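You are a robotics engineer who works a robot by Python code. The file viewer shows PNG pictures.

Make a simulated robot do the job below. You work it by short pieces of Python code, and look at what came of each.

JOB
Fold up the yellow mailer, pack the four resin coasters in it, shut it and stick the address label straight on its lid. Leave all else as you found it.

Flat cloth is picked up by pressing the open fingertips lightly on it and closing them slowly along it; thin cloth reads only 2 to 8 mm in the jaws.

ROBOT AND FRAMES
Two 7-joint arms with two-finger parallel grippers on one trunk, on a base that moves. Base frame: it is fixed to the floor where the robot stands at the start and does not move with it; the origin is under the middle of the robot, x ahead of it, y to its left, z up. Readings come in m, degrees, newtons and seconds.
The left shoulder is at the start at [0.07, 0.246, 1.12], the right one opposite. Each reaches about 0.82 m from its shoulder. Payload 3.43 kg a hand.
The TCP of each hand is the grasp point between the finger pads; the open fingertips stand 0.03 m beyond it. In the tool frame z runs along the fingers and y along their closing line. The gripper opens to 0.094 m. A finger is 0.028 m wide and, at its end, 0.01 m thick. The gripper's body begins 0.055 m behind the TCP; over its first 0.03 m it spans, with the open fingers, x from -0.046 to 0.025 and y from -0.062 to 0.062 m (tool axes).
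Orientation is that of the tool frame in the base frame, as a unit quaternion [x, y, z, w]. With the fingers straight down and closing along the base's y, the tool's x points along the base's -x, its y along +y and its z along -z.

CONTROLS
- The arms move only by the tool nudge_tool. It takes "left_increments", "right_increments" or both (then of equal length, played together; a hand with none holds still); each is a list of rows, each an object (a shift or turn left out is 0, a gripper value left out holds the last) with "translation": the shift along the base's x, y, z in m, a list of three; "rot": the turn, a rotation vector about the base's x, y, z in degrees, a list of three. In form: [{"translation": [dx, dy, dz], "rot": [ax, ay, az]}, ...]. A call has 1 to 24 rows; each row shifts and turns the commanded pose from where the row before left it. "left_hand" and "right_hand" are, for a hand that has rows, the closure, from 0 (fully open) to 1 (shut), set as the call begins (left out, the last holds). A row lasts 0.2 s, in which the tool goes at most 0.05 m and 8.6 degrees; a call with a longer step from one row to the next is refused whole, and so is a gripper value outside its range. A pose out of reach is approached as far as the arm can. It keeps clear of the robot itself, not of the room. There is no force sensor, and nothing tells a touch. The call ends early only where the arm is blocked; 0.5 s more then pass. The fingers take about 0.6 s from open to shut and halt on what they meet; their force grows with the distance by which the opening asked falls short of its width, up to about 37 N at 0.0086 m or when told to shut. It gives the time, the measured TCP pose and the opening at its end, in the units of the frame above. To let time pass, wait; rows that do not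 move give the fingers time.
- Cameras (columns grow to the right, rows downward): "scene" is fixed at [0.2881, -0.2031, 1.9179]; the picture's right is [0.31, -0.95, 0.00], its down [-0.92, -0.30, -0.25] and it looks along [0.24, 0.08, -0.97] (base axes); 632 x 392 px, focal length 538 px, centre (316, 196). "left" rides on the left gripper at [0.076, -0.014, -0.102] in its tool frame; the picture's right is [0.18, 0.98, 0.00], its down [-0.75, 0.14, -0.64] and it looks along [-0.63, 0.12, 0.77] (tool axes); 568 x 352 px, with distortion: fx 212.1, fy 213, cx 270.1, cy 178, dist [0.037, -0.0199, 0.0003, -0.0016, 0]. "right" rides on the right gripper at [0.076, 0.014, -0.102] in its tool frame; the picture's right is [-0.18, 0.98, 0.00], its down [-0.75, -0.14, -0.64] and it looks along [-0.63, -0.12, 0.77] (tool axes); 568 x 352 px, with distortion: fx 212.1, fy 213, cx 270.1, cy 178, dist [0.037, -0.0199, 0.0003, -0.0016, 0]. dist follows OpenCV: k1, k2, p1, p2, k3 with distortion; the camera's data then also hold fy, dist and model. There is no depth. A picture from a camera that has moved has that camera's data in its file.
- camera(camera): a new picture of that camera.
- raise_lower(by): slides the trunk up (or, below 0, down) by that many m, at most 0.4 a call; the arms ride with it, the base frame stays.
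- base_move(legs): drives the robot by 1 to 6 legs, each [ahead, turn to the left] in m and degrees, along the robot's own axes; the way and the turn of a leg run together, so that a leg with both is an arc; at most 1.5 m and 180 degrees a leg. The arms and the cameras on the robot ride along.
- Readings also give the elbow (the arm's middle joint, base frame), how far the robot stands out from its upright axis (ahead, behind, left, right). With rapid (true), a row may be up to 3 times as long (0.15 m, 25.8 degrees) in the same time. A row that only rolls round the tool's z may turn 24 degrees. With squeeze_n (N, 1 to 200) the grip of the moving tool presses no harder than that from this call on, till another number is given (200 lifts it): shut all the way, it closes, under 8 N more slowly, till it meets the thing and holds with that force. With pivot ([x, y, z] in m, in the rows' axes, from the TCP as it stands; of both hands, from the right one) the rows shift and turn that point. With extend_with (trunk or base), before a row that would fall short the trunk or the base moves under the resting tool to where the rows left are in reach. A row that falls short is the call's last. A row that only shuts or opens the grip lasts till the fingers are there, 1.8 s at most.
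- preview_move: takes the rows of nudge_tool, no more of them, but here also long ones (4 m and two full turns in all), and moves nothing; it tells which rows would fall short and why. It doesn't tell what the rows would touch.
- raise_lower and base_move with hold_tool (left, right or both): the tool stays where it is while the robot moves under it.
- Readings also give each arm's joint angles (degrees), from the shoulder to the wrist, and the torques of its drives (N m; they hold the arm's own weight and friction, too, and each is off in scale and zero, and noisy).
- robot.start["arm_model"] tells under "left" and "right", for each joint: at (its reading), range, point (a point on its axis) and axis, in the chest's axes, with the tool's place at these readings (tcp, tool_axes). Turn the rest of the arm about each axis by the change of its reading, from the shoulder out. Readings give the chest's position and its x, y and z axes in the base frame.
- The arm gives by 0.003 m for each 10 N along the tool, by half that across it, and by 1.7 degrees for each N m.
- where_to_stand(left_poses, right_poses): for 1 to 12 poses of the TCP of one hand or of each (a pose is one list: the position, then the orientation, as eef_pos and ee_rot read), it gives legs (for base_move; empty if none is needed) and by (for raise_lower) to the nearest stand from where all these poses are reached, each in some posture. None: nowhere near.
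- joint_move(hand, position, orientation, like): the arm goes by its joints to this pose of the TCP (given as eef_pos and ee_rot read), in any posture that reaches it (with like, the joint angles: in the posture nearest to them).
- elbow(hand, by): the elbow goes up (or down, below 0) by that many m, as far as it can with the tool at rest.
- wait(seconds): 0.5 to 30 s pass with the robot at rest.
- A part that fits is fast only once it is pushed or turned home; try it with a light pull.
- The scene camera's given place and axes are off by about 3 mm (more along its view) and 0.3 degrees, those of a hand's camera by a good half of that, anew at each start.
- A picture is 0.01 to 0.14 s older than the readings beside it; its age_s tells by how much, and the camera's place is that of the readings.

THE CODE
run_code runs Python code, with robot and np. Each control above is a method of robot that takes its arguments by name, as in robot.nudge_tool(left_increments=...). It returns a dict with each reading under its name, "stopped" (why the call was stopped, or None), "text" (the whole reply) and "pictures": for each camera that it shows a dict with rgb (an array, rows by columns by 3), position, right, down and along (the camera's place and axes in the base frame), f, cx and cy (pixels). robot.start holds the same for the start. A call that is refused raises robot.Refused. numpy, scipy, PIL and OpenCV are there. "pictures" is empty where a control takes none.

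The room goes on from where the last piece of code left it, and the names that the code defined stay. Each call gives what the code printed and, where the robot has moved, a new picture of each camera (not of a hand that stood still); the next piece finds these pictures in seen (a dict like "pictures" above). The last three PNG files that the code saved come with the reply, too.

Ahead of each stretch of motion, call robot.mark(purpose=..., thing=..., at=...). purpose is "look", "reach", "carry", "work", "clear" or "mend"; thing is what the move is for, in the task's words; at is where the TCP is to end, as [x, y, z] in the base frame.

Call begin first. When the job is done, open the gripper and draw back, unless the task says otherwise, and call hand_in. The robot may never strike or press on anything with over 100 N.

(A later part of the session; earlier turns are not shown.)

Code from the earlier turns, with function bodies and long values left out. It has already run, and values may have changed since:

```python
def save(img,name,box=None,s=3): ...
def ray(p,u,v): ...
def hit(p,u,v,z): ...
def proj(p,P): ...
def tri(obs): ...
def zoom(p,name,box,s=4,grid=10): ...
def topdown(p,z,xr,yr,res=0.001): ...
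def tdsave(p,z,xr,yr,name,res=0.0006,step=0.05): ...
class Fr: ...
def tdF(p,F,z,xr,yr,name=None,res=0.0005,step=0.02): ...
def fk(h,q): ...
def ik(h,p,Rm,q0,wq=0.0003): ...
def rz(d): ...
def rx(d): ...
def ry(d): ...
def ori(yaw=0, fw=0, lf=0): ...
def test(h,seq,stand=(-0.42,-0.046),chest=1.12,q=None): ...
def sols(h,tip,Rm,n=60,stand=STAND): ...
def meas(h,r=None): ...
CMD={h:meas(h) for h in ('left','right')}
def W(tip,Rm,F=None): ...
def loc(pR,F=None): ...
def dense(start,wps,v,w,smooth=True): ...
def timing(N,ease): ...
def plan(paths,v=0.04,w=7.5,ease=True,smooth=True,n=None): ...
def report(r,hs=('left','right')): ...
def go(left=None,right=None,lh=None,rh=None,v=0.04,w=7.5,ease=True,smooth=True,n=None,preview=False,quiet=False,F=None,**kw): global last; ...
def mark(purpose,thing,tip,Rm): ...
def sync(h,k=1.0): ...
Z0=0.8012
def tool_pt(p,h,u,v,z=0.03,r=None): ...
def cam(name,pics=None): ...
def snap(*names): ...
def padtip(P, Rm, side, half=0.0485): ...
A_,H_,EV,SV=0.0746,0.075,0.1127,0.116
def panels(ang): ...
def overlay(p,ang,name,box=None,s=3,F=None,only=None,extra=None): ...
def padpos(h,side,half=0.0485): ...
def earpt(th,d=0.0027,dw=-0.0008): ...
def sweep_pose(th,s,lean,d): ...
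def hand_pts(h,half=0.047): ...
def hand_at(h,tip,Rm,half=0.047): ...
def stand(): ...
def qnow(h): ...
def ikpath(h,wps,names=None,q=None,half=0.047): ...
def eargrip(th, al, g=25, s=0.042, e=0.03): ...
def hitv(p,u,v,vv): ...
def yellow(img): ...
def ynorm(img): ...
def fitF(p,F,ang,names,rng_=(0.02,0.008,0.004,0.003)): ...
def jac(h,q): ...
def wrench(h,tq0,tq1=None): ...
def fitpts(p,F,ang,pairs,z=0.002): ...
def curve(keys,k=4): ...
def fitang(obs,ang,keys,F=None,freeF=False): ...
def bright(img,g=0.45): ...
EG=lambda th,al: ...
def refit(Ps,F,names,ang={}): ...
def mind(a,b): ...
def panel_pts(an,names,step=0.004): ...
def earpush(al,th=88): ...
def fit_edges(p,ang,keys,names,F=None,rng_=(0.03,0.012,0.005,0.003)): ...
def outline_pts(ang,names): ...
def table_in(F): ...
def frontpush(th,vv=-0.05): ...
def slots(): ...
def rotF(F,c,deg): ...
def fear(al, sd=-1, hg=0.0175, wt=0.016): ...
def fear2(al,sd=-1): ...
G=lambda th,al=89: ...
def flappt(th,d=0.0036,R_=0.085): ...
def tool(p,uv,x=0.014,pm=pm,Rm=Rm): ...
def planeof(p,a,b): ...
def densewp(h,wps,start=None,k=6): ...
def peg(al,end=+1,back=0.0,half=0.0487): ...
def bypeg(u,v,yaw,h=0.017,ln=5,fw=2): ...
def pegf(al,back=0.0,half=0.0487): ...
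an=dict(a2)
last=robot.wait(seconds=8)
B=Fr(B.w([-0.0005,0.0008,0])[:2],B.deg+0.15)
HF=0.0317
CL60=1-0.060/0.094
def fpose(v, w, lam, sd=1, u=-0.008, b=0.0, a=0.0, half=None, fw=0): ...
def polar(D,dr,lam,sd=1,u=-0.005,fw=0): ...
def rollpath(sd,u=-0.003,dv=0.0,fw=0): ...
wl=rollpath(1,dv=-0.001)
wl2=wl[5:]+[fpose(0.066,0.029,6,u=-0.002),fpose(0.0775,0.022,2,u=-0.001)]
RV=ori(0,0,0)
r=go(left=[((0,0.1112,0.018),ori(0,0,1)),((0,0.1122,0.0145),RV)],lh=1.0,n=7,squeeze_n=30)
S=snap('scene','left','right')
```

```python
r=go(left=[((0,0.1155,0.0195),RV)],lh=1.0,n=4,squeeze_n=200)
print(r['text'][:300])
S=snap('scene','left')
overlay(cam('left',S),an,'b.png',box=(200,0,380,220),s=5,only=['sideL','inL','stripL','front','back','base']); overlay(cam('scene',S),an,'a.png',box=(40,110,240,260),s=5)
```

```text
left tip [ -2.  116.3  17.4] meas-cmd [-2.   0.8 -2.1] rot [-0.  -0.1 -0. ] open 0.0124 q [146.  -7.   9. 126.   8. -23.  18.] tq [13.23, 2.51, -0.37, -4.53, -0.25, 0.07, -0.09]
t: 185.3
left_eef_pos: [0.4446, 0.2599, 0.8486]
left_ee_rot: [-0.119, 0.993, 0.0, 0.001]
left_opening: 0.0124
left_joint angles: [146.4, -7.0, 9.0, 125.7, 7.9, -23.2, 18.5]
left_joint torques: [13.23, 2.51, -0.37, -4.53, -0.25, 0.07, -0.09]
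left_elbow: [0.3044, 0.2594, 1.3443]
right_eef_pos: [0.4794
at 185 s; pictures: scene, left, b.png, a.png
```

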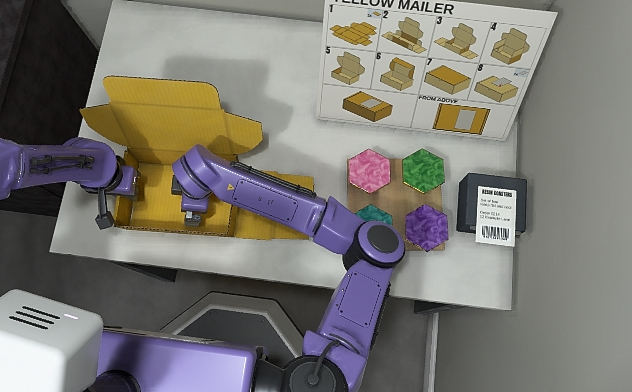

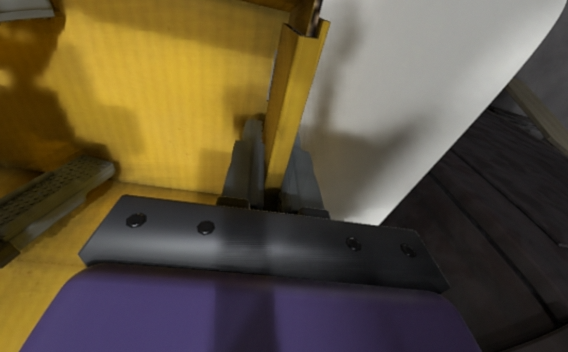

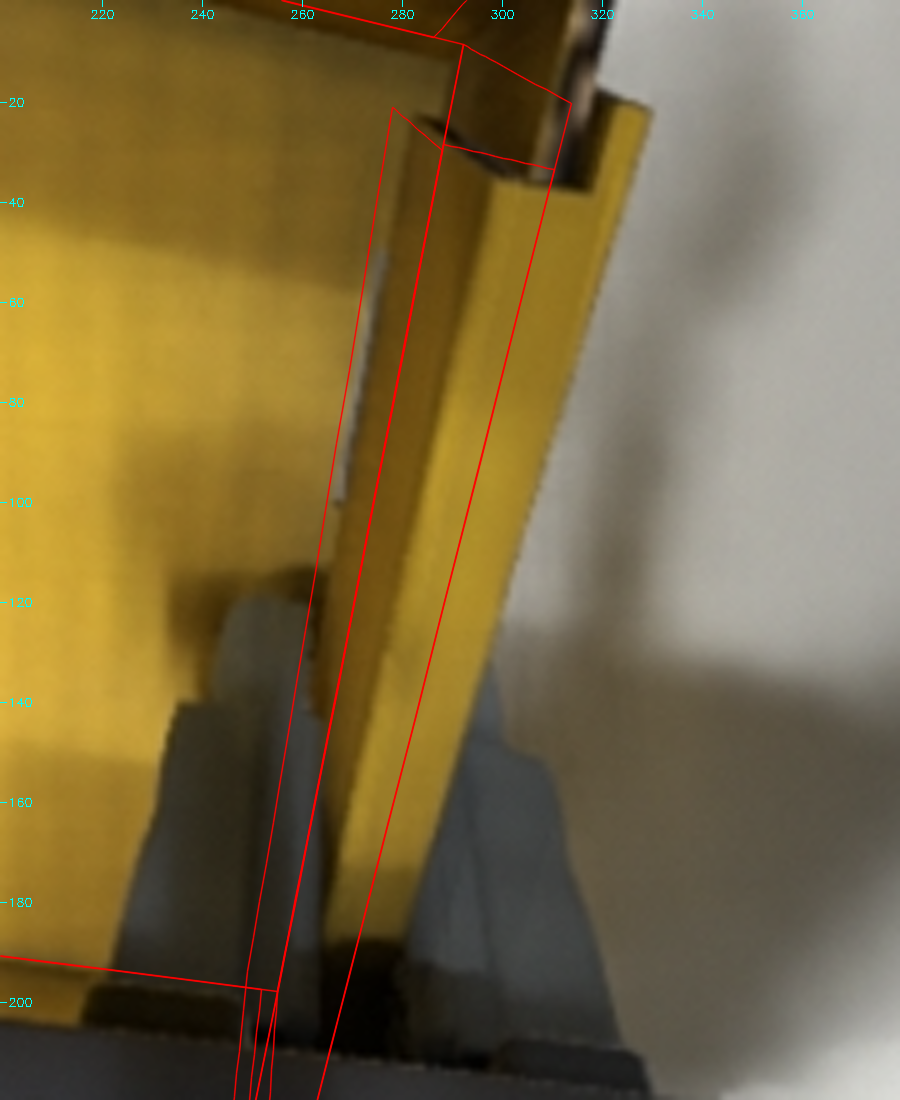

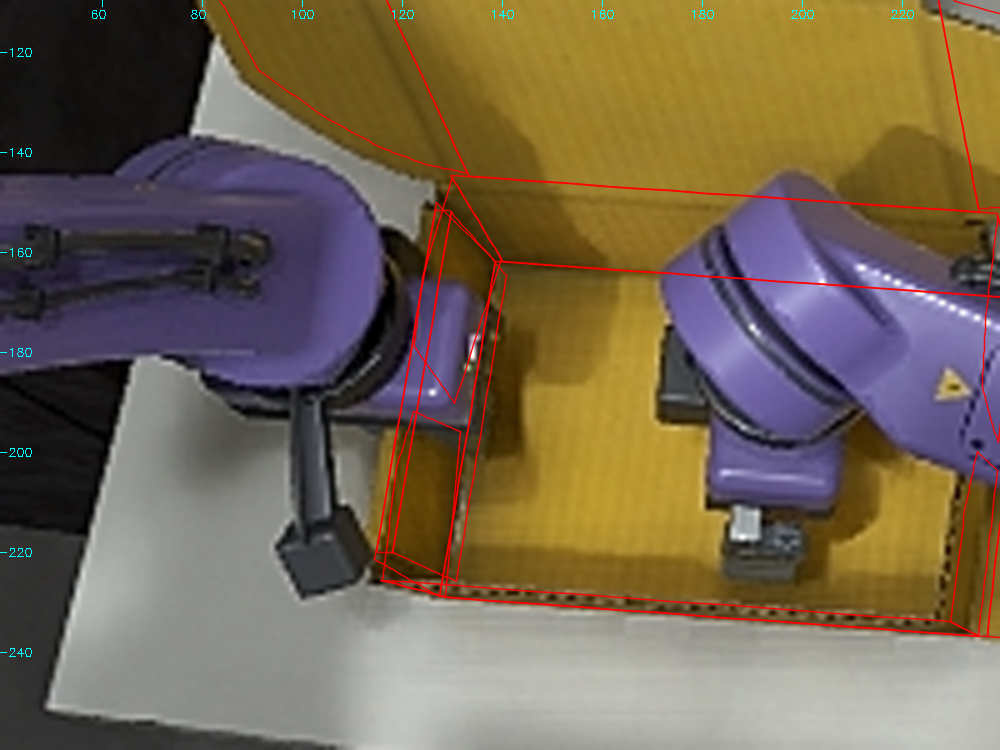

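```python
mark('work','press the left wall down into its slots',(0,0.1155,0.0135),RV)
r=go(left=[((0,0.1155,0.0135),RV)],n=3)
S=snap('scene','left'); pl_=cam('left',S); ps=cam('scene',S)
Fn=refit(ps,B,['inR','dustR','dustL','tuck'],dict(an,back=82.5)); print(B.l(Fn.c),Fn.deg)
zoom(S['scene'],'a.png',(70,60,330,250),s=4)
overlay(pl_,an,'b.png',box=(200,0,380,220),s=5,only=['sideL','inL','stripL','front','back','base'],F=Fr(B.w([0,0.003,0])[:2],B.deg+0.3))
```

```text
left tip [ -1.6 116.3  17.4] meas-cmd [-1.6  0.8  3.9] rot [-0.  -0.1 -0.2] open 0.0124 q [146.  -7.   9. 125.   8. -23.  18.] tq [8.59, 1.95, 0.73, -4.67, 0.07, 0.42, -0.03]
fit n 71 rms 1.42 c [0.4719 0.1496] deg 14.14 grow -0.2
[-0.0028  0.0012  0.    ] 14.137775107627418
at 186 s; pictures: scene, a.png, b.png
```

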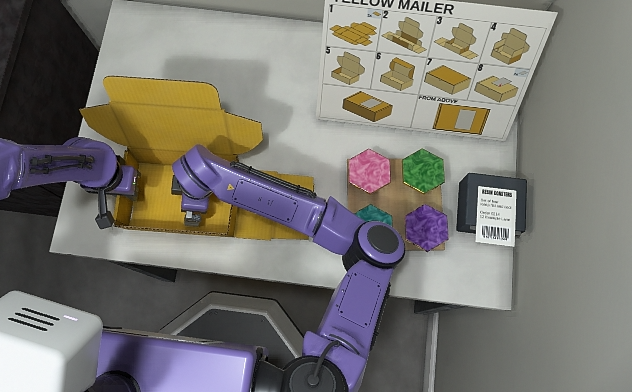

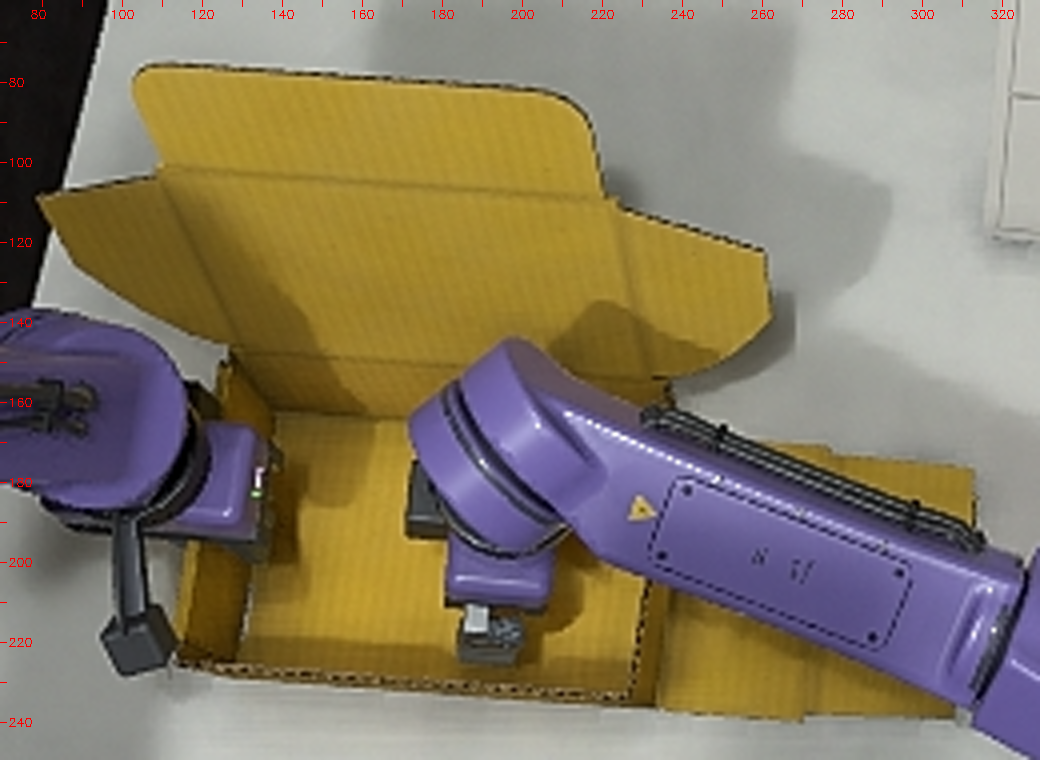

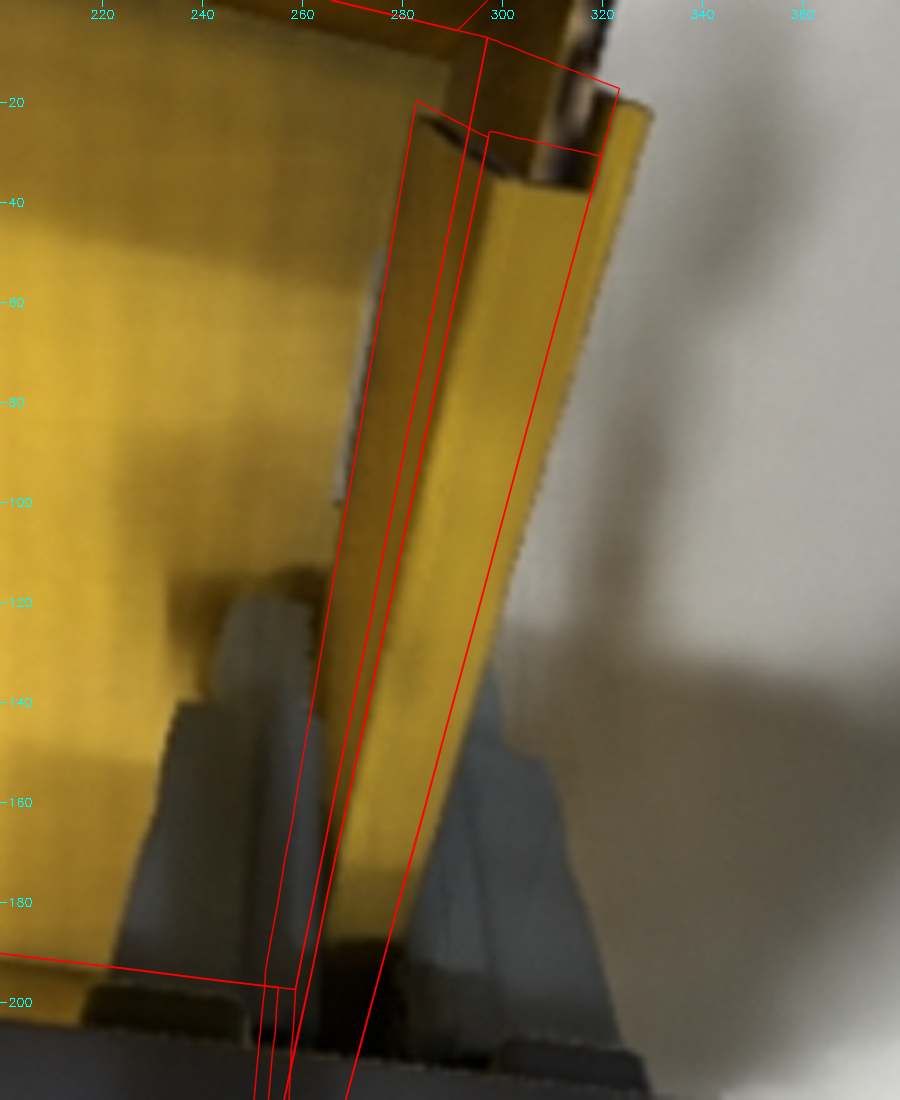

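```python
B=Fr(B.w([-0.0005,0.003,0])[:2],B.deg)
an.update(back=82.5,backL=90,frontL=90,sideL=90,inL=180,sideR=0,inR=0)
GL=np.array([0.0005,0.1127,0.0172])
def tilt(dl,dz=0.0):
    c=np.array([0,0.117,0]); return rx(-dl)@(GL-c)+c+[0,0,dz],rx(-dl)@RV
print(loc(CMD['left'])[0],tilt(7.5))
HC=0.004
hookR=fpose(0.2765,0.049,28,-1,b=0.010,a=0.020,u=-0.008,half=HC)
wr=[((-0.001,-0.035,0.04),ori(90,0,-15)),((-0.002,-0.08,0.112),ori(98,0,-16)),((-0.004,-0.16,0.13),ori(125,0,-20)),((-0.006,-0.25,0.112),ori(158,0,-24)),((-0.008,-0.296,0.068),ori(177,0,-27)),hookR]
print(hookR[0])
ikpath('right',wr,half=0.004)
obs=panel_pts(an,['front','back','lid','tuck','dustR','frontR','backR'])
c=np.array([0,0.117,0]); dw=densewp('right',wr,k=3)
print([round(mind((obs-c)@rx(-7.5*(i+1)/len(dw)).T+c,hand_at('right',t,Rm,0.02))*1000) for i,(t,Rm) in enumerate(dw)])
mark('reach','end of the right side flap of the yellow mailer',*hookR)
r=go(left=[tilt(0),tilt(1.0,0.0003),tilt(7.5,0.001)],right=wr,lh=1.0,rh=1.0,v=0.03)
S=snap('scene','right','left')
zoom(S['scene'],'a.png',(70,60,400,270),s=4); zoom(S['right'],'b.png',(0,0,568,352),s=2,grid=20)
```

```text
[0.0005 0.1125 0.0135] (array([0.0005, 0.115 , 0.0176]), array([[-1.    ,  0.    ,  0.    ],
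       [ 0.    ,  0.9914, -0.1305],
       [ 0.    , -0.1305, -0.9914]]))
[-0.008  -0.2795  0.0248]
0 [ 60.  24. 108. 109.  36. 107. 132.] err 0.0 elbow [-0.11 -0.4   0.19] wrist [-0.001 -0.092  0.253] low [-0.005 -0.049  0.036]
1 [ 67.  32. 113. 116.  44. 112. 121.] err 0.0 elbow [-0.12 -0.44  0.23] wrist [-0.002 -0.141  0.323] low [-0.014 -0.095  0.108]
2 [ 65.  50. 119. 123.  56. 107.  87.] err 0.0 elbow [-0.17 -0.51  0.25] wrist [-0.004 -0.235  0.337] low [-0.007 -0.178  0.123]
3 [ 59.  70. 122. 124.  70.  96.  41.] err 0.0 elbow [-0.25 -0.57  0.27] wrist [-0.006 -0.339  0.313] low [ 0.002 -0.267  0.105]
4 [ 53.  78. 120. 121.  78.  85.  12.] err 0.0 elbow [-0.29 -0.58  0.28] wrist [-0.008 -0.396  0.264] low [ 0.005 -0.309  0.061]
5 [ 49.  75. 117. 119.  76.  79.  12.] err 0.0 elbow [-0.28 -0.57  0.26] wrist [-0.008 -0.383  0.219] low [-0.008 -0.292  0.018]
[22, 28, 31, 35, 30, 26, 29, 43, 53, 67, 86, 109, 121, 134, 149, 147, 146, 142]
left tip [ -2.5 117.8  19. ] meas-cmd [-3.   2.8  0.4] rot [ 0.5 -0.2 -0.1] open 0.0124 q [146.   3.   7. 127.   6. -21.  12.] tq [11.48, 0.48, 1.7, -3.52, 0.0, -0.26, -0.07]
right tip [  -6.5 -280.3   26. ] meas-cmd [ 1.5 -0.8  1.3] rot [0.1 0.1 0.2] open 0.0002 q [ 48.  75. 118. 120.  76.  79.  11.] tq [9.52, 5.42, 8.34, 1.73, 0.3, -0.03, 0.03]
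at 191 s; pictures: scene, right, left, a.png, b.png
```

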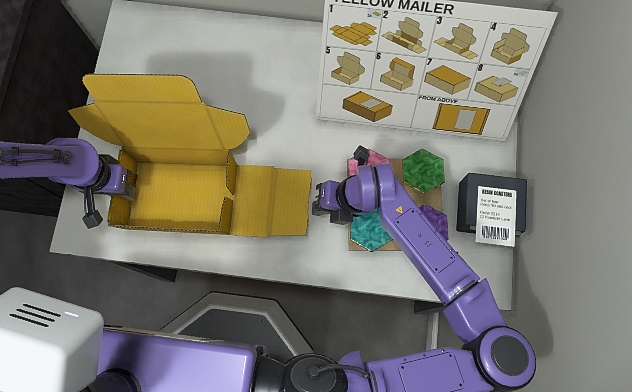

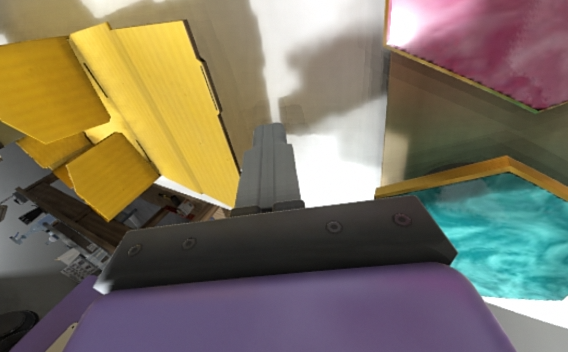

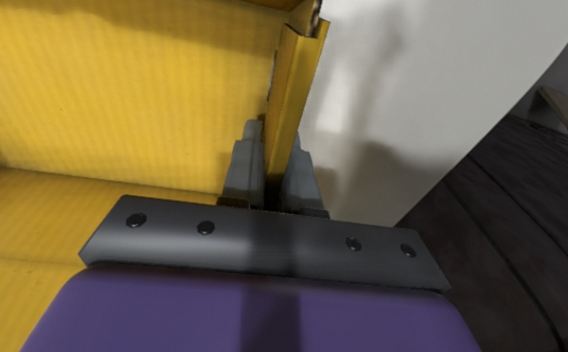

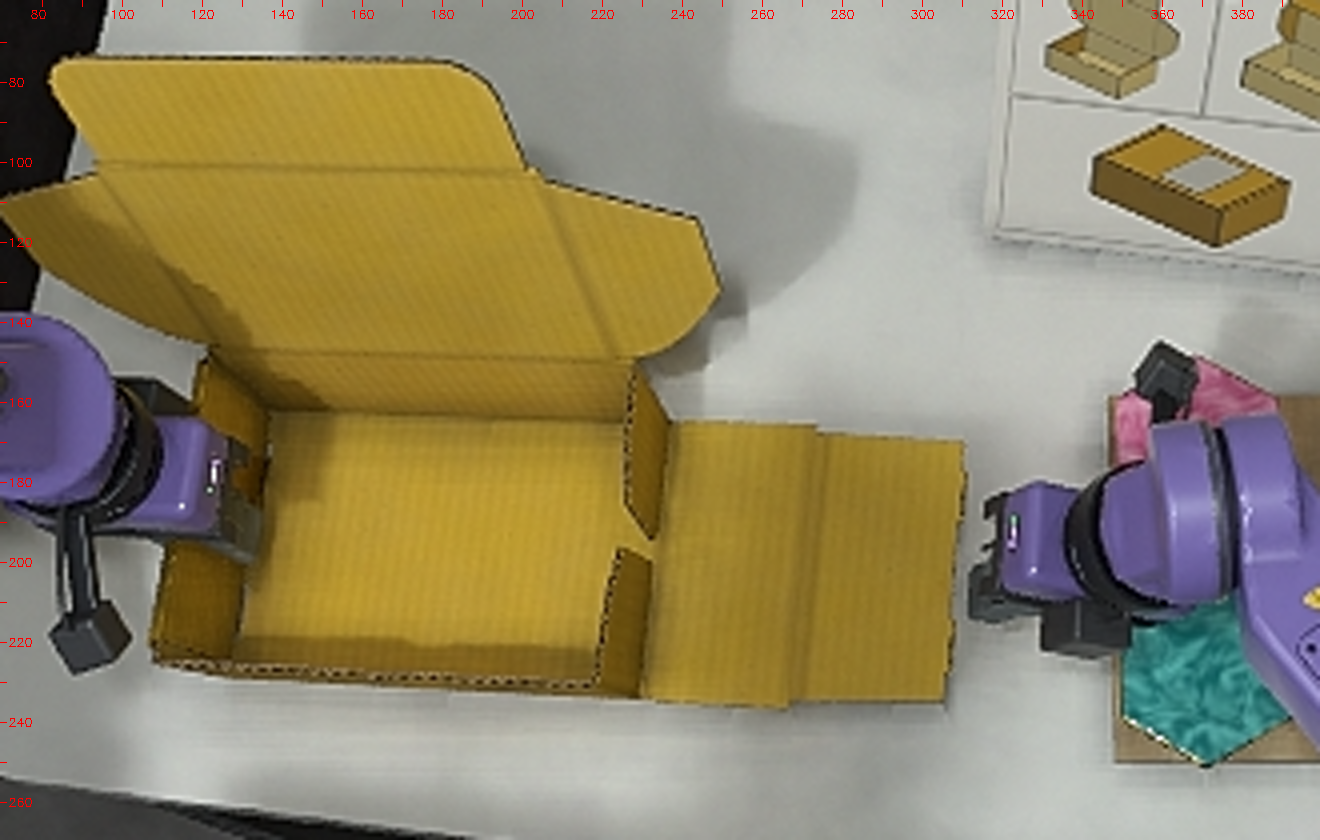

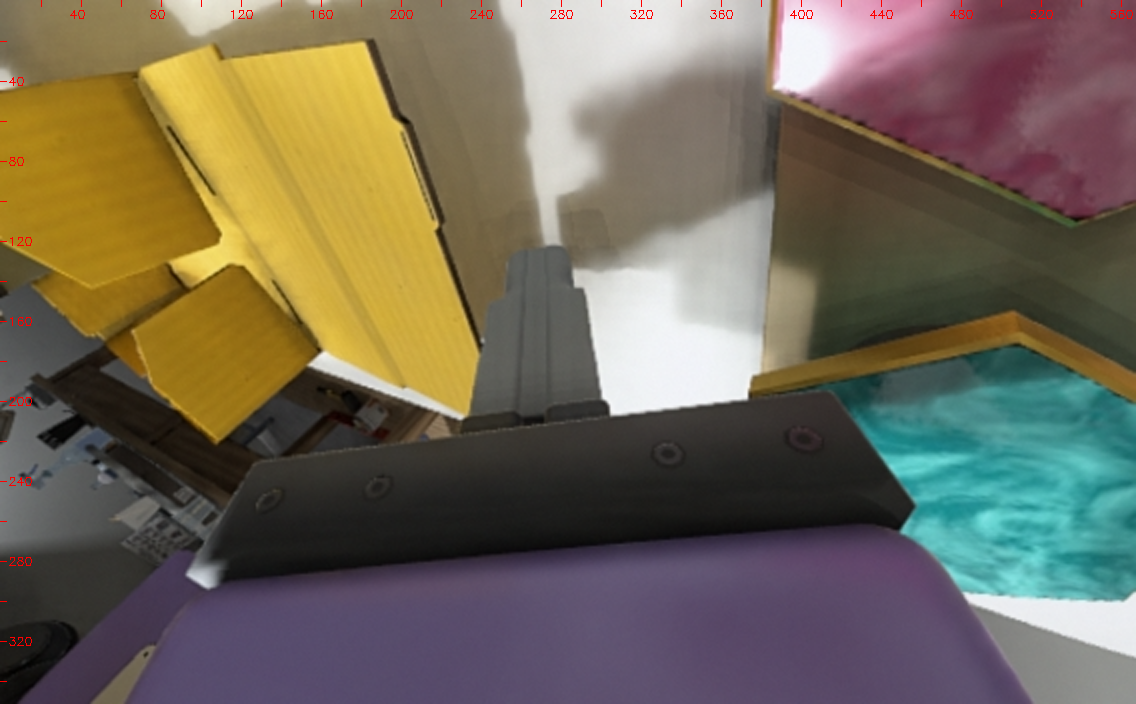

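```python
PC=dict(S)
pr=cam('right',S); ps=cam('scene',S)
def tri2(obs):
    A=np.zeros((3,3)); b=np.zeros(3); rs=[]
    for p,uv in obs:
        o,d=ray(p,*uv); w=1/max(0.15,np.linalg.norm(o-B.w([0,-0.2,0])-[0,0,Z0]))*p['f']/200; M=(np.eye(3)-np.outer(d,d))*w*w; A+=M; b+=M@o; rs.append((o,d))
    X=np.linalg.solve(A,b); return B.l(X)-[0,0,Z0],[round(float(np.linalg.norm(np.cross(X-o,d)))*1000,1) for o,d in rs]
print('flap end back corner',tri2([(pr,(184,20.5)),(ps,(310.3,169.7))]))
print('strip back corner',tri2([(pr,(107.5,22)),(ps,(273.5,165.6))]))
print('hinge back',tri2([(pr,(69,36)),(ps,(237,165))]))
print('hinge front',tri2([(pr,(159,175)),(ps,(230.3,234))]))
t,Rm=loc(meas('right')); print('finger back tip',t+np.array([0,np.cos(np.radians(28)),np.sin(np.radians(28))])*0.0117)
```

```text
flap end back corner (array([ 0.0686, -0.2632,  0.0509]), [0.1, 0.3])
strip back corner (array([ 0.0761, -0.1848,  0.0383]), [0.0, 0.0])
hinge back (array([ 0.0753, -0.1065,  0.0293]), [0.1, 0.6])
hinge front (array([-0.0722, -0.1082,  0.0328]), [0.7, 2.9])
finger back tip [-0.0065 -0.2699  0.0315]
at 191 s; pictures: none, as the robot has not moved
```

```python
def polarc(D,dr,lam,half,u=-0.008):
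    return fpose(SV+D*np.cos(np.radians(dr)),0.001+D*np.sin(np.radians(dr)),lam,sd=-1,b=0.0095,a=0.002,u=u,half=half)
HC=0.0017
w1=polarc(0.1415,12.5,28,HC); print(loc(CMD['right'])[0],w1[0])
mark('work','raise the right side wall',*polarc(0.132,50,35,HC))
r=go(right=[w1],n=3,quiet=True)
tl=tilt(-0.7); tl=(GL+[0,0,-0.0012],tl[1])
r=go(left=[tilt(3,0.0005),tl],right=[polarc(0.141,17,29,HC),polarc(0.139,24,31,HC)],n=7,quiet=True)
r=go(right=[polarc(0.136,35,33,HC),polarc(0.131,50,35,HC)],v=0.018,quiet=True)
report(last)
S=snap('scene','right'); an['sideR']=45; an['inR']=12
overlay(cam('right',S),an,'b.png',s=2,only=['sideR','inR','stripR','front','back','base','backR','frontR']); overlay(cam('scene',S),an,'a.png',box=(90,110,330,260),s=5)
```

```text
[-0.008  -0.2795  0.0248] [-0.008  -0.2631  0.0246]
left tip [ -1.9 114.1  17.5] meas-cmd [-2.4  1.4  1.5] rot [-0.4 -0.3  0.1] open 0.0124 q [146.  -7.   9. 126.   8. -23.  19.] tq [9.69, 1.52, 1.02, -3.13, 0.12, -0.75, 0.04]
right tip [  -7.3 -209.6   92.4] meas-cmd [ 0.7 -1.3 -0.9] rot [-0.1 -0.1 -0. ] open 0.0002 q [ 54.  70. 120. 124.  80.  80.  21.] tq [9.2, 3.6, 8.42, 2.42, 0.67, -0.26, 0.07]
at 195 s; pictures: scene, right, left, b.png, a.png
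```

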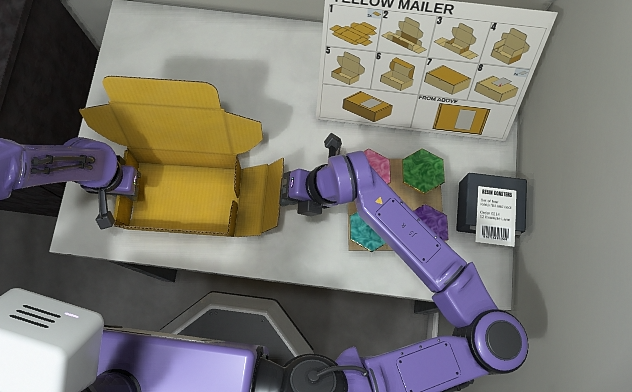

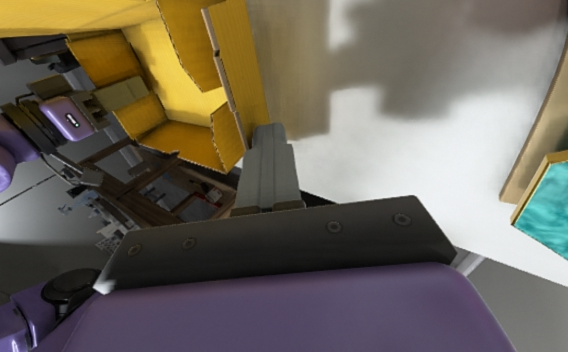

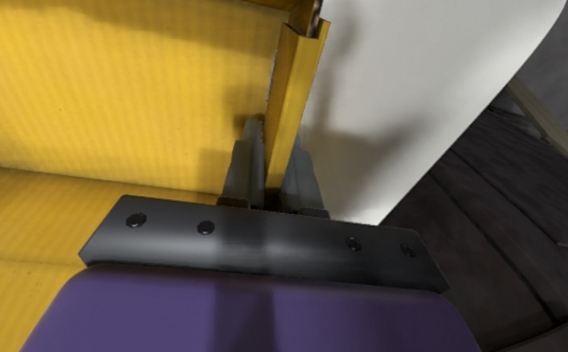

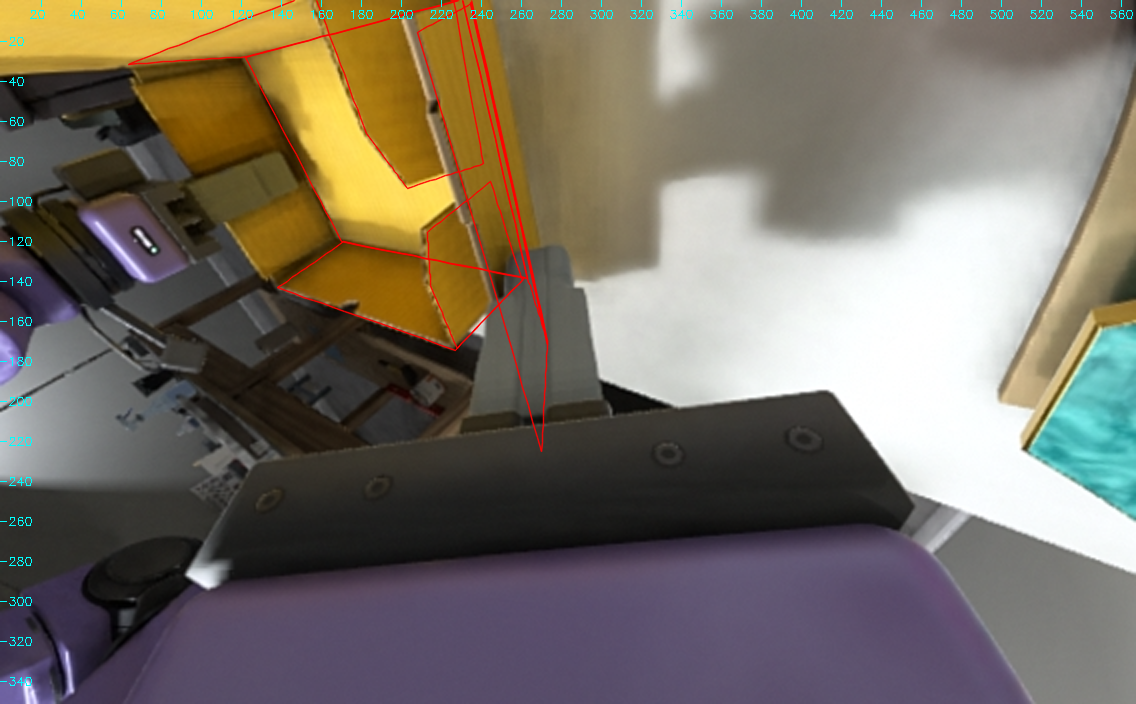

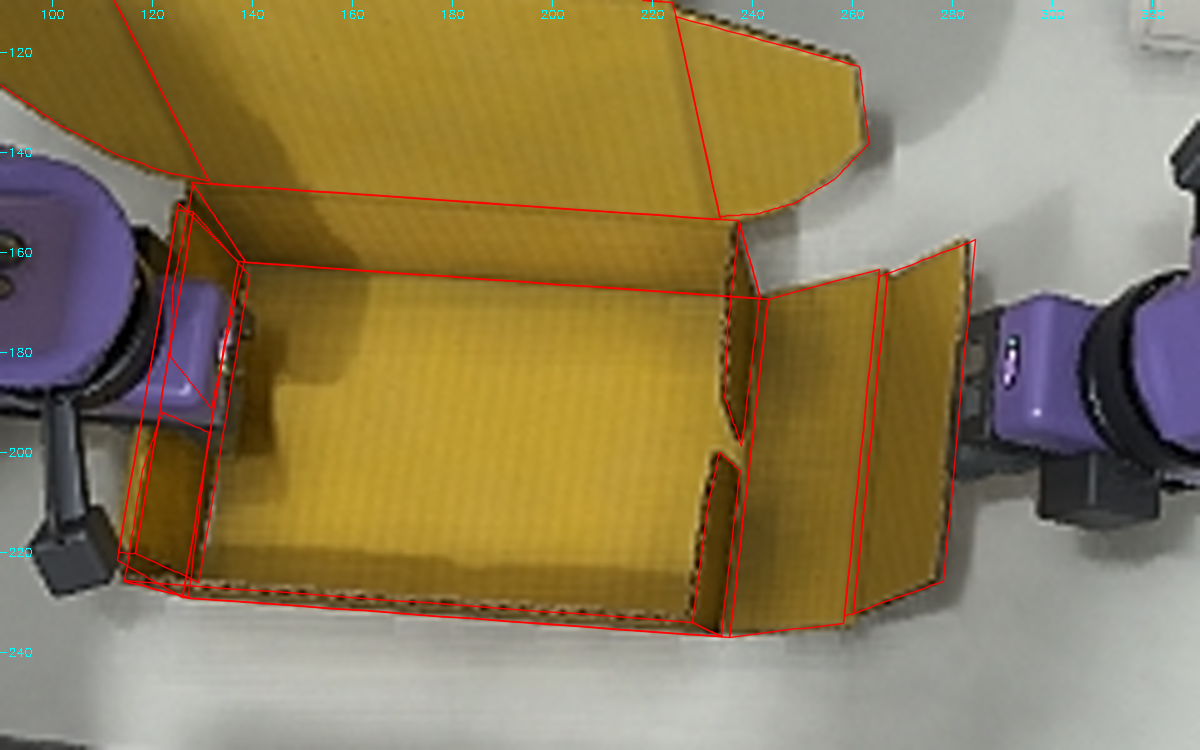

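```python
wr=[polarc(0.128,66,37,HF,u=-0.010),polarc(0.120,80,39,HF,u=-0.012)]+rollpath(-1,u=-0.013,dv=0.0)
wr2=[fpose(0.067,0.029,6,-1,u=-0.012),fpose(0.0795,0.021,2,-1,u=-0.012)]
print(loc(CMD['right'])[0],wr[0][0])
ikpath('right',wr[::2]+wr2[-1:],half=0.03)
obs=panel_pts(an,['lid','tuck','dustR','back','front'])
print([round(mind(obs,hand_at('right',t,Rm,0.03))*1000) for t,Rm in wr+wr2])
print('to left',[round(mind(hand_at('left',*loc(CMD['left']),0.006),hand_at('right',t,Rm,0.03))*1000) for t,Rm in (wr+wr2)[-4:]])
mark('work','roll the right inner wall over the ears',*wr2[-1])
r=go(right=wr+wr2,rh=CL60,v=0.014,quiet=True)
report(last)
S=snap('scene','right'); an['sideR']=90; an['inR']=152
overlay(cam('right',S),an,'b.png',s=2,only=['sideR','inR','stripR','front','back','base']); overlay(cam('scene',S),an,'a.png',box=(90,110,330,260),s=5)
```

```text
[-0.008  -0.2082  0.0933] [-0.01   -0.1998  0.0915]
0 [ 53.  69. 121. 125.  81.  78.  22.] err 0.0 elbow [-0.25 -0.56  0.25] wrist [-0.01  -0.332  0.267] low [-0.024 -0.232  0.067]
1 [ 53.  61. 119. 126.  76.  76.  31.] err 0.0 elbow [-0.22 -0.55  0.23] wrist [-0.013 -0.285  0.262] low [-0.027 -0.178  0.066]
2 [ 59.  53. 114. 125.  66.  81.  38.] err 0.0 elbow [-0.19 -0.52  0.23] wrist [-0.013 -0.238  0.272] low [-0.027 -0.148  0.068]
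3 [ 67.  43. 105. 121.  55.  92.  45.] err 0.0 elbow [-0.14 -0.48  0.24] wrist [-0.013 -0.176  0.274] low [ 0.001 -0.13   0.055]
4 [ 72.  34.  96. 116.  47.  99.  47.] err 0.0 elbow [-0.11 -0.45  0.24] wrist [-0.013 -0.127  0.251] low [-0.027 -0.129  0.028]
5 [ 76.  33.  90. 115.  44. 104.  46.] err 0.0 elbow [-0.1  -0.44  0.26] wrist [-0.012 -0.119  0.24 ] low [-0.026 -0.151  0.018]
[90, 74, 57, 40, 31, 28, 25, 22, 20, 18, 17]
to left [101, 92, 95, 102]
left tip [ -1.5 113.7  17.5] meas-cmd [-2.   1.   1.5] rot [-0.4 -0.5  0.3] open 0.0123 q [146.  -8.   9. 126.   8. -23.  19.] tq [8.98, 1.18, -0.11, -2.26, -0.28, -0.29, -0.17]
right tip [ -11.5 -110.8   19.6] meas-cmd [ 0.5  0.4 -0.3] rot [ 0.2 -0.   0.1] open 0.0606 q [ 75.  33.  92. 114.  43. 105.  45.] tq [13.58, 0.47, 8.32, 1.21, -0.14, 0.17, 0.06]
at 199 s; pictures: scene, right, b.png, a.png
```

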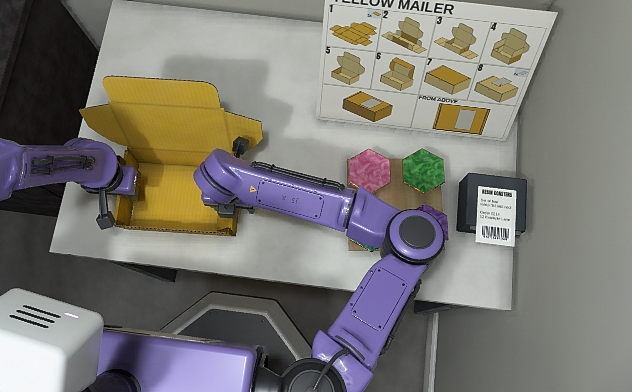

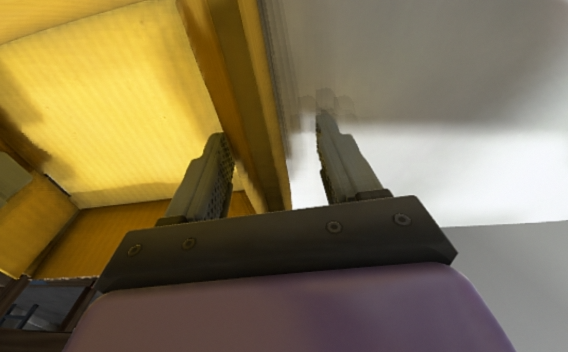

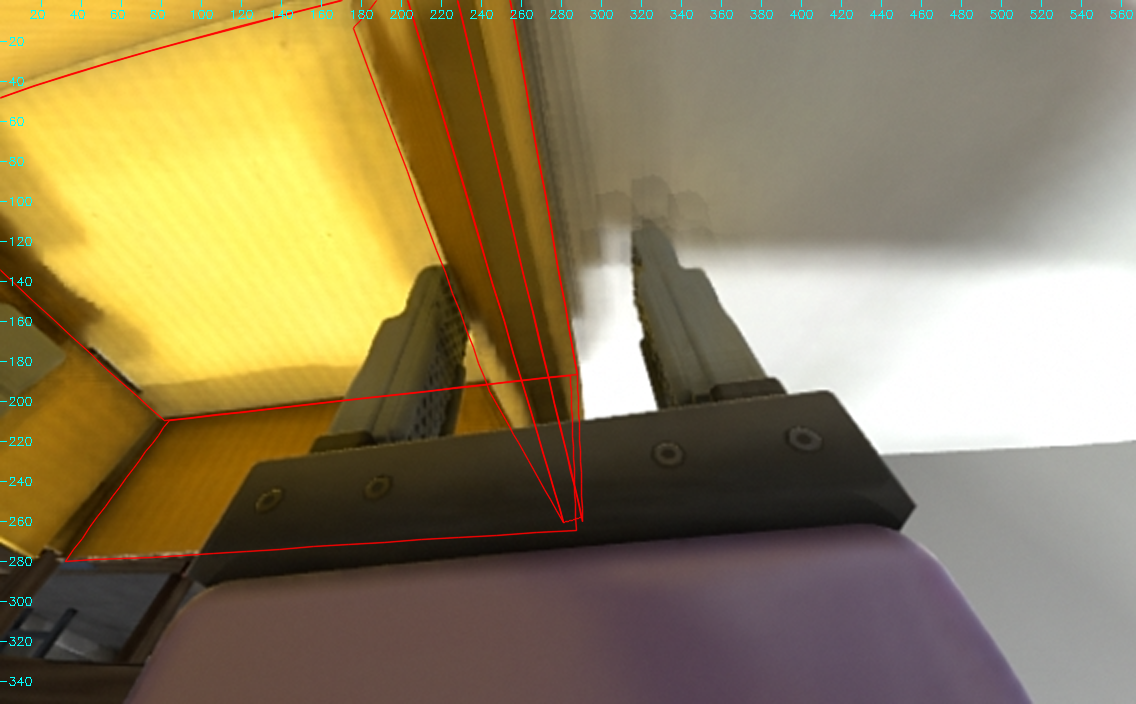

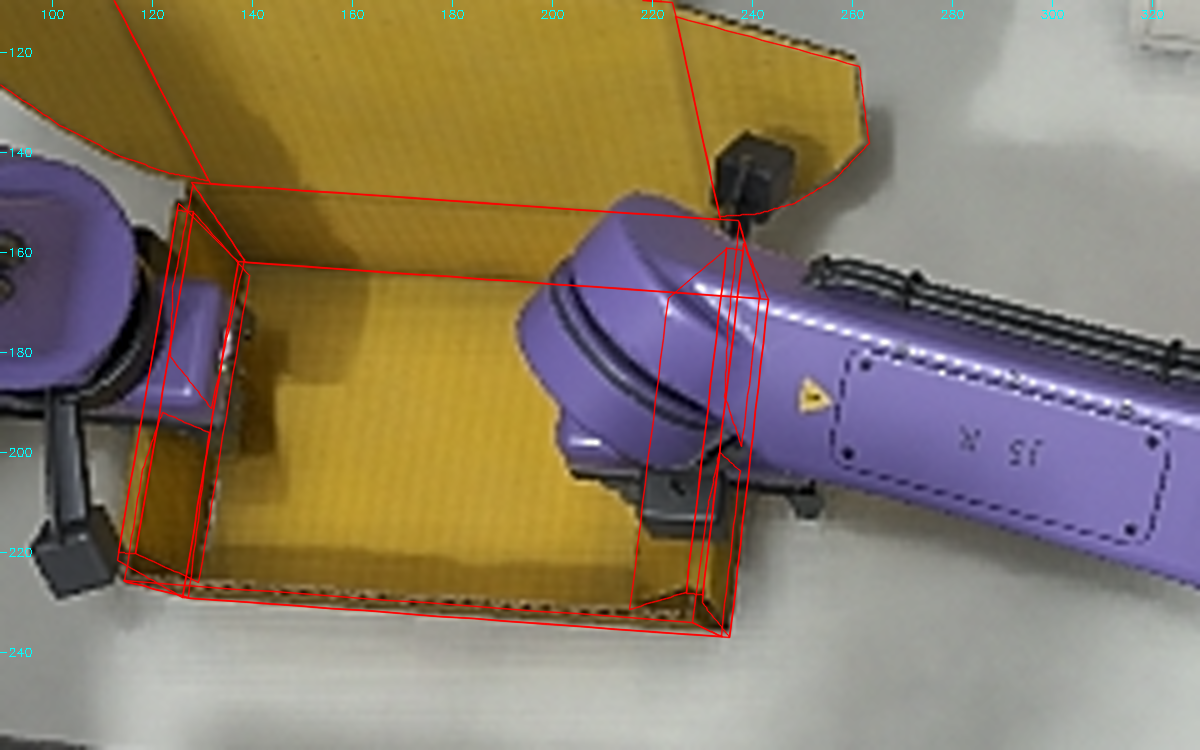

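```python
RV180=ori(180,0,0)
mark('work','press the right inner wall home',(-0.012,-0.1125,0.019),RV180)
r=go(right=[((-0.012,-0.1125,0.019),RV180)],rh=1.0,n=7,squeeze_n=36)
report(last,['left'])
S=snap('scene','right'); an['inR']=180
overlay(cam('right',S),an,'b.png',box=(190,0,370,220),s=5,only=['sideR','inR','stripR','front','back','base']); overlay(cam('scene',S),an,'a.png',box=(90,110,330,260),s=5,only=['base'])
```

```text
right tip [ -12.2 -112.5   19.7] meas-cmd [-0.2  0.   0.7] rot [ 0.1 -0.2  0.2] open 0.0126 q [ 76.  32.  90. 114.  42. 107.  45.] tq [12.5, 0.45, 7.06, 1.64, 0.1, 0.61, 0.05]
left tip [ -0.4 112.1  18.8] meas-cmd [-0.9 -0.6  2.8] rot [-0.3 -0.4  0.1] open 0.0123 q [147.  -8.   9. 126.   8. -23.  19.] tq [8.62, 1.04, -0.89, -2.36, -0.39, -0.34, -0.18]
at 200 s; pictures: scene, right, b.png, a.png
```

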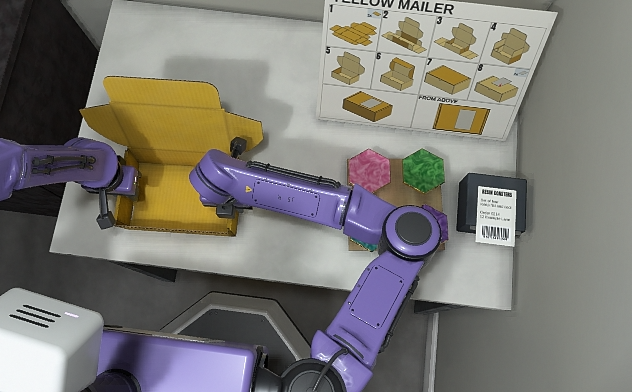

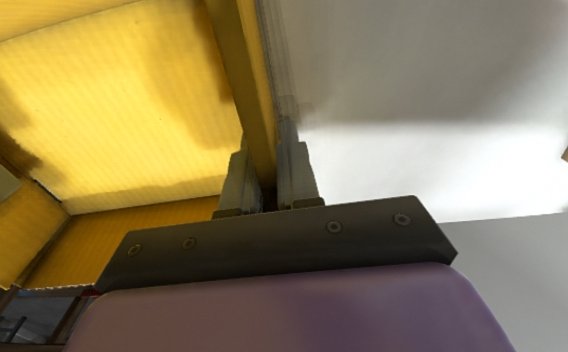

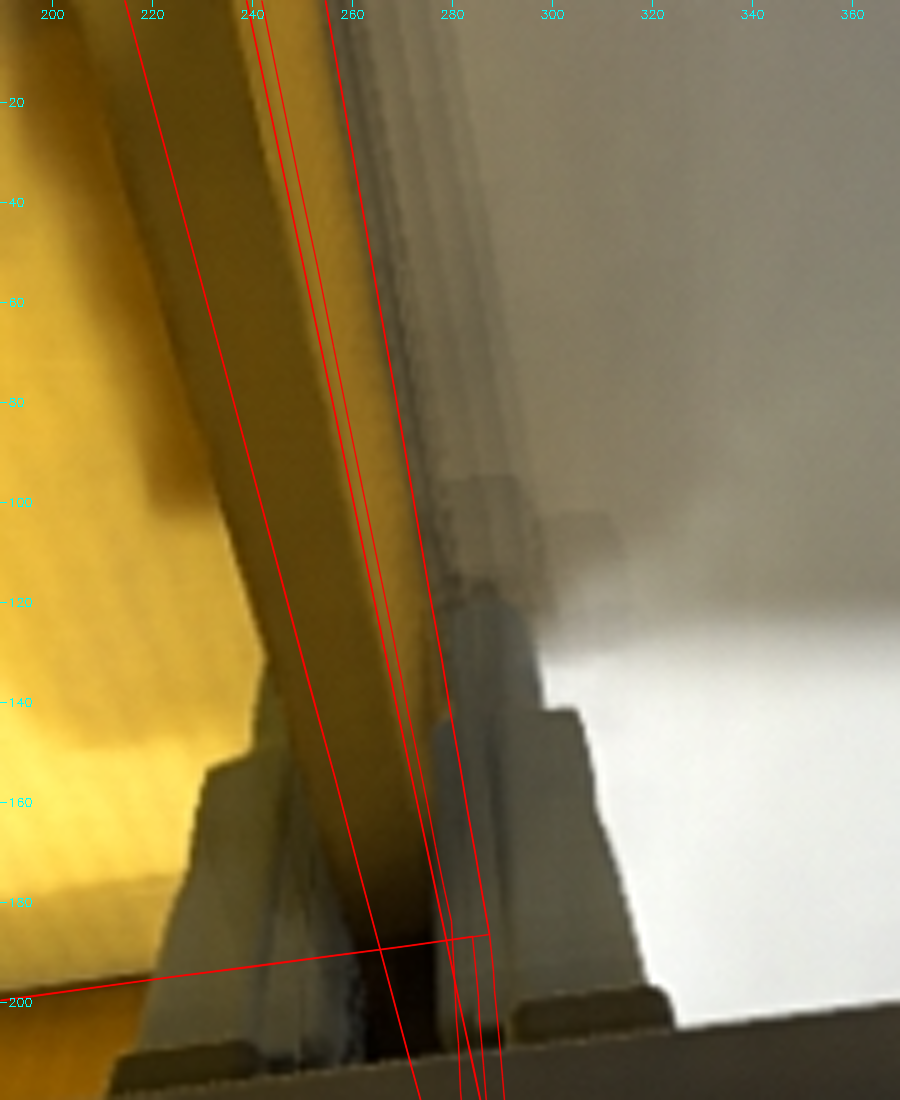

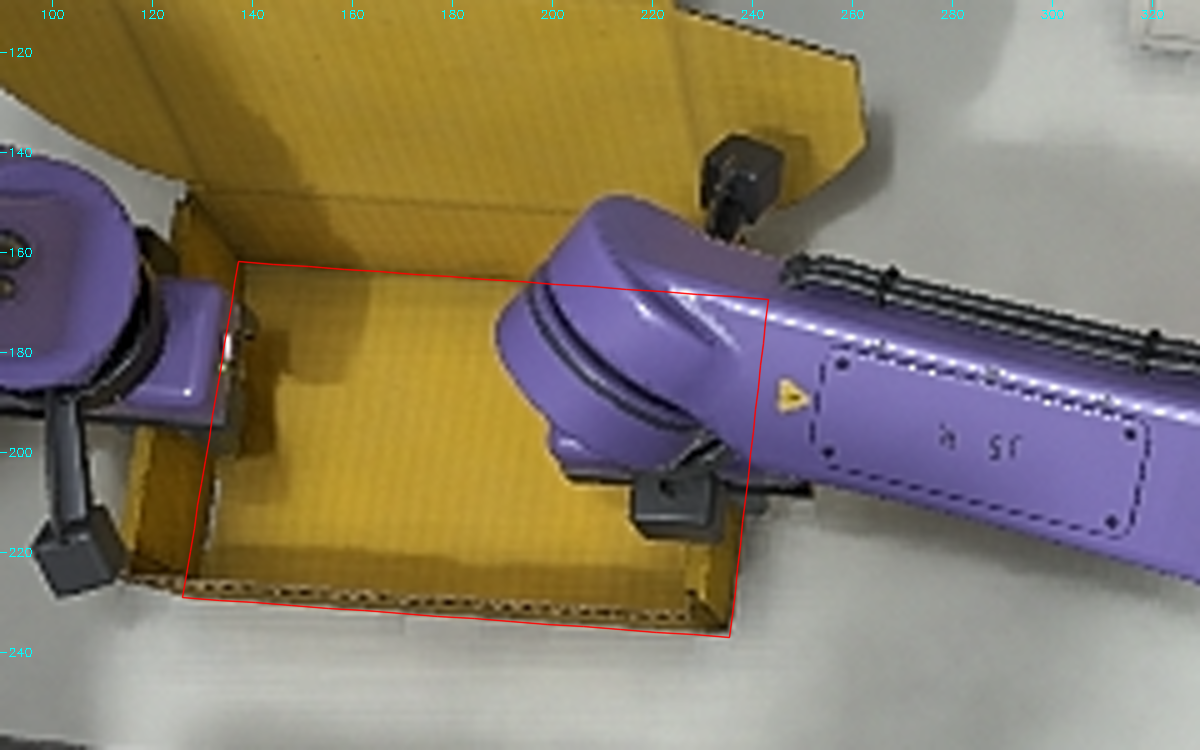

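```python
mark('work','press the right wall down into its slots',(-0.012,-0.1125,0.0145),RV180)
r=go(right=[((-0.012,-0.1128,0.0145),RV180)],rh=1.0,n=4,squeeze_n=200)
report(last,['left'])
S=snap('scene','right','left')
overlay(cam('right',S),an,'b.png',box=(190,0,370,220),s=5,only=['sideR','inR','stripR','front','back','base']); zoom(S['scene'],'a.png',(90,110,290,260),s=6)
```

```text
right tip [ -12.2 -112.6   19.7] meas-cmd [-0.2  0.2  5.2] rot [ 0.1 -0.4  0.2] open 0.0129 q [ 76.  31.  90. 114.  42. 107.  45.] tq [9.71, 1.36, 3.65, 0.54, -0.23, 0.15, 0.12]
left tip [ -0.5 112.1  18.8] meas-cmd [-1.  -0.6  2.8] rot [-0.4 -0.4  0.2] open 0.0123 q [146.  -8.   9. 126.   8. -23.  19.] tq [8.76, 1.05, -0.56, -1.88, -0.24, -0.99, -0.09]
at 201 s; pictures: scene, b.png, a.png
```

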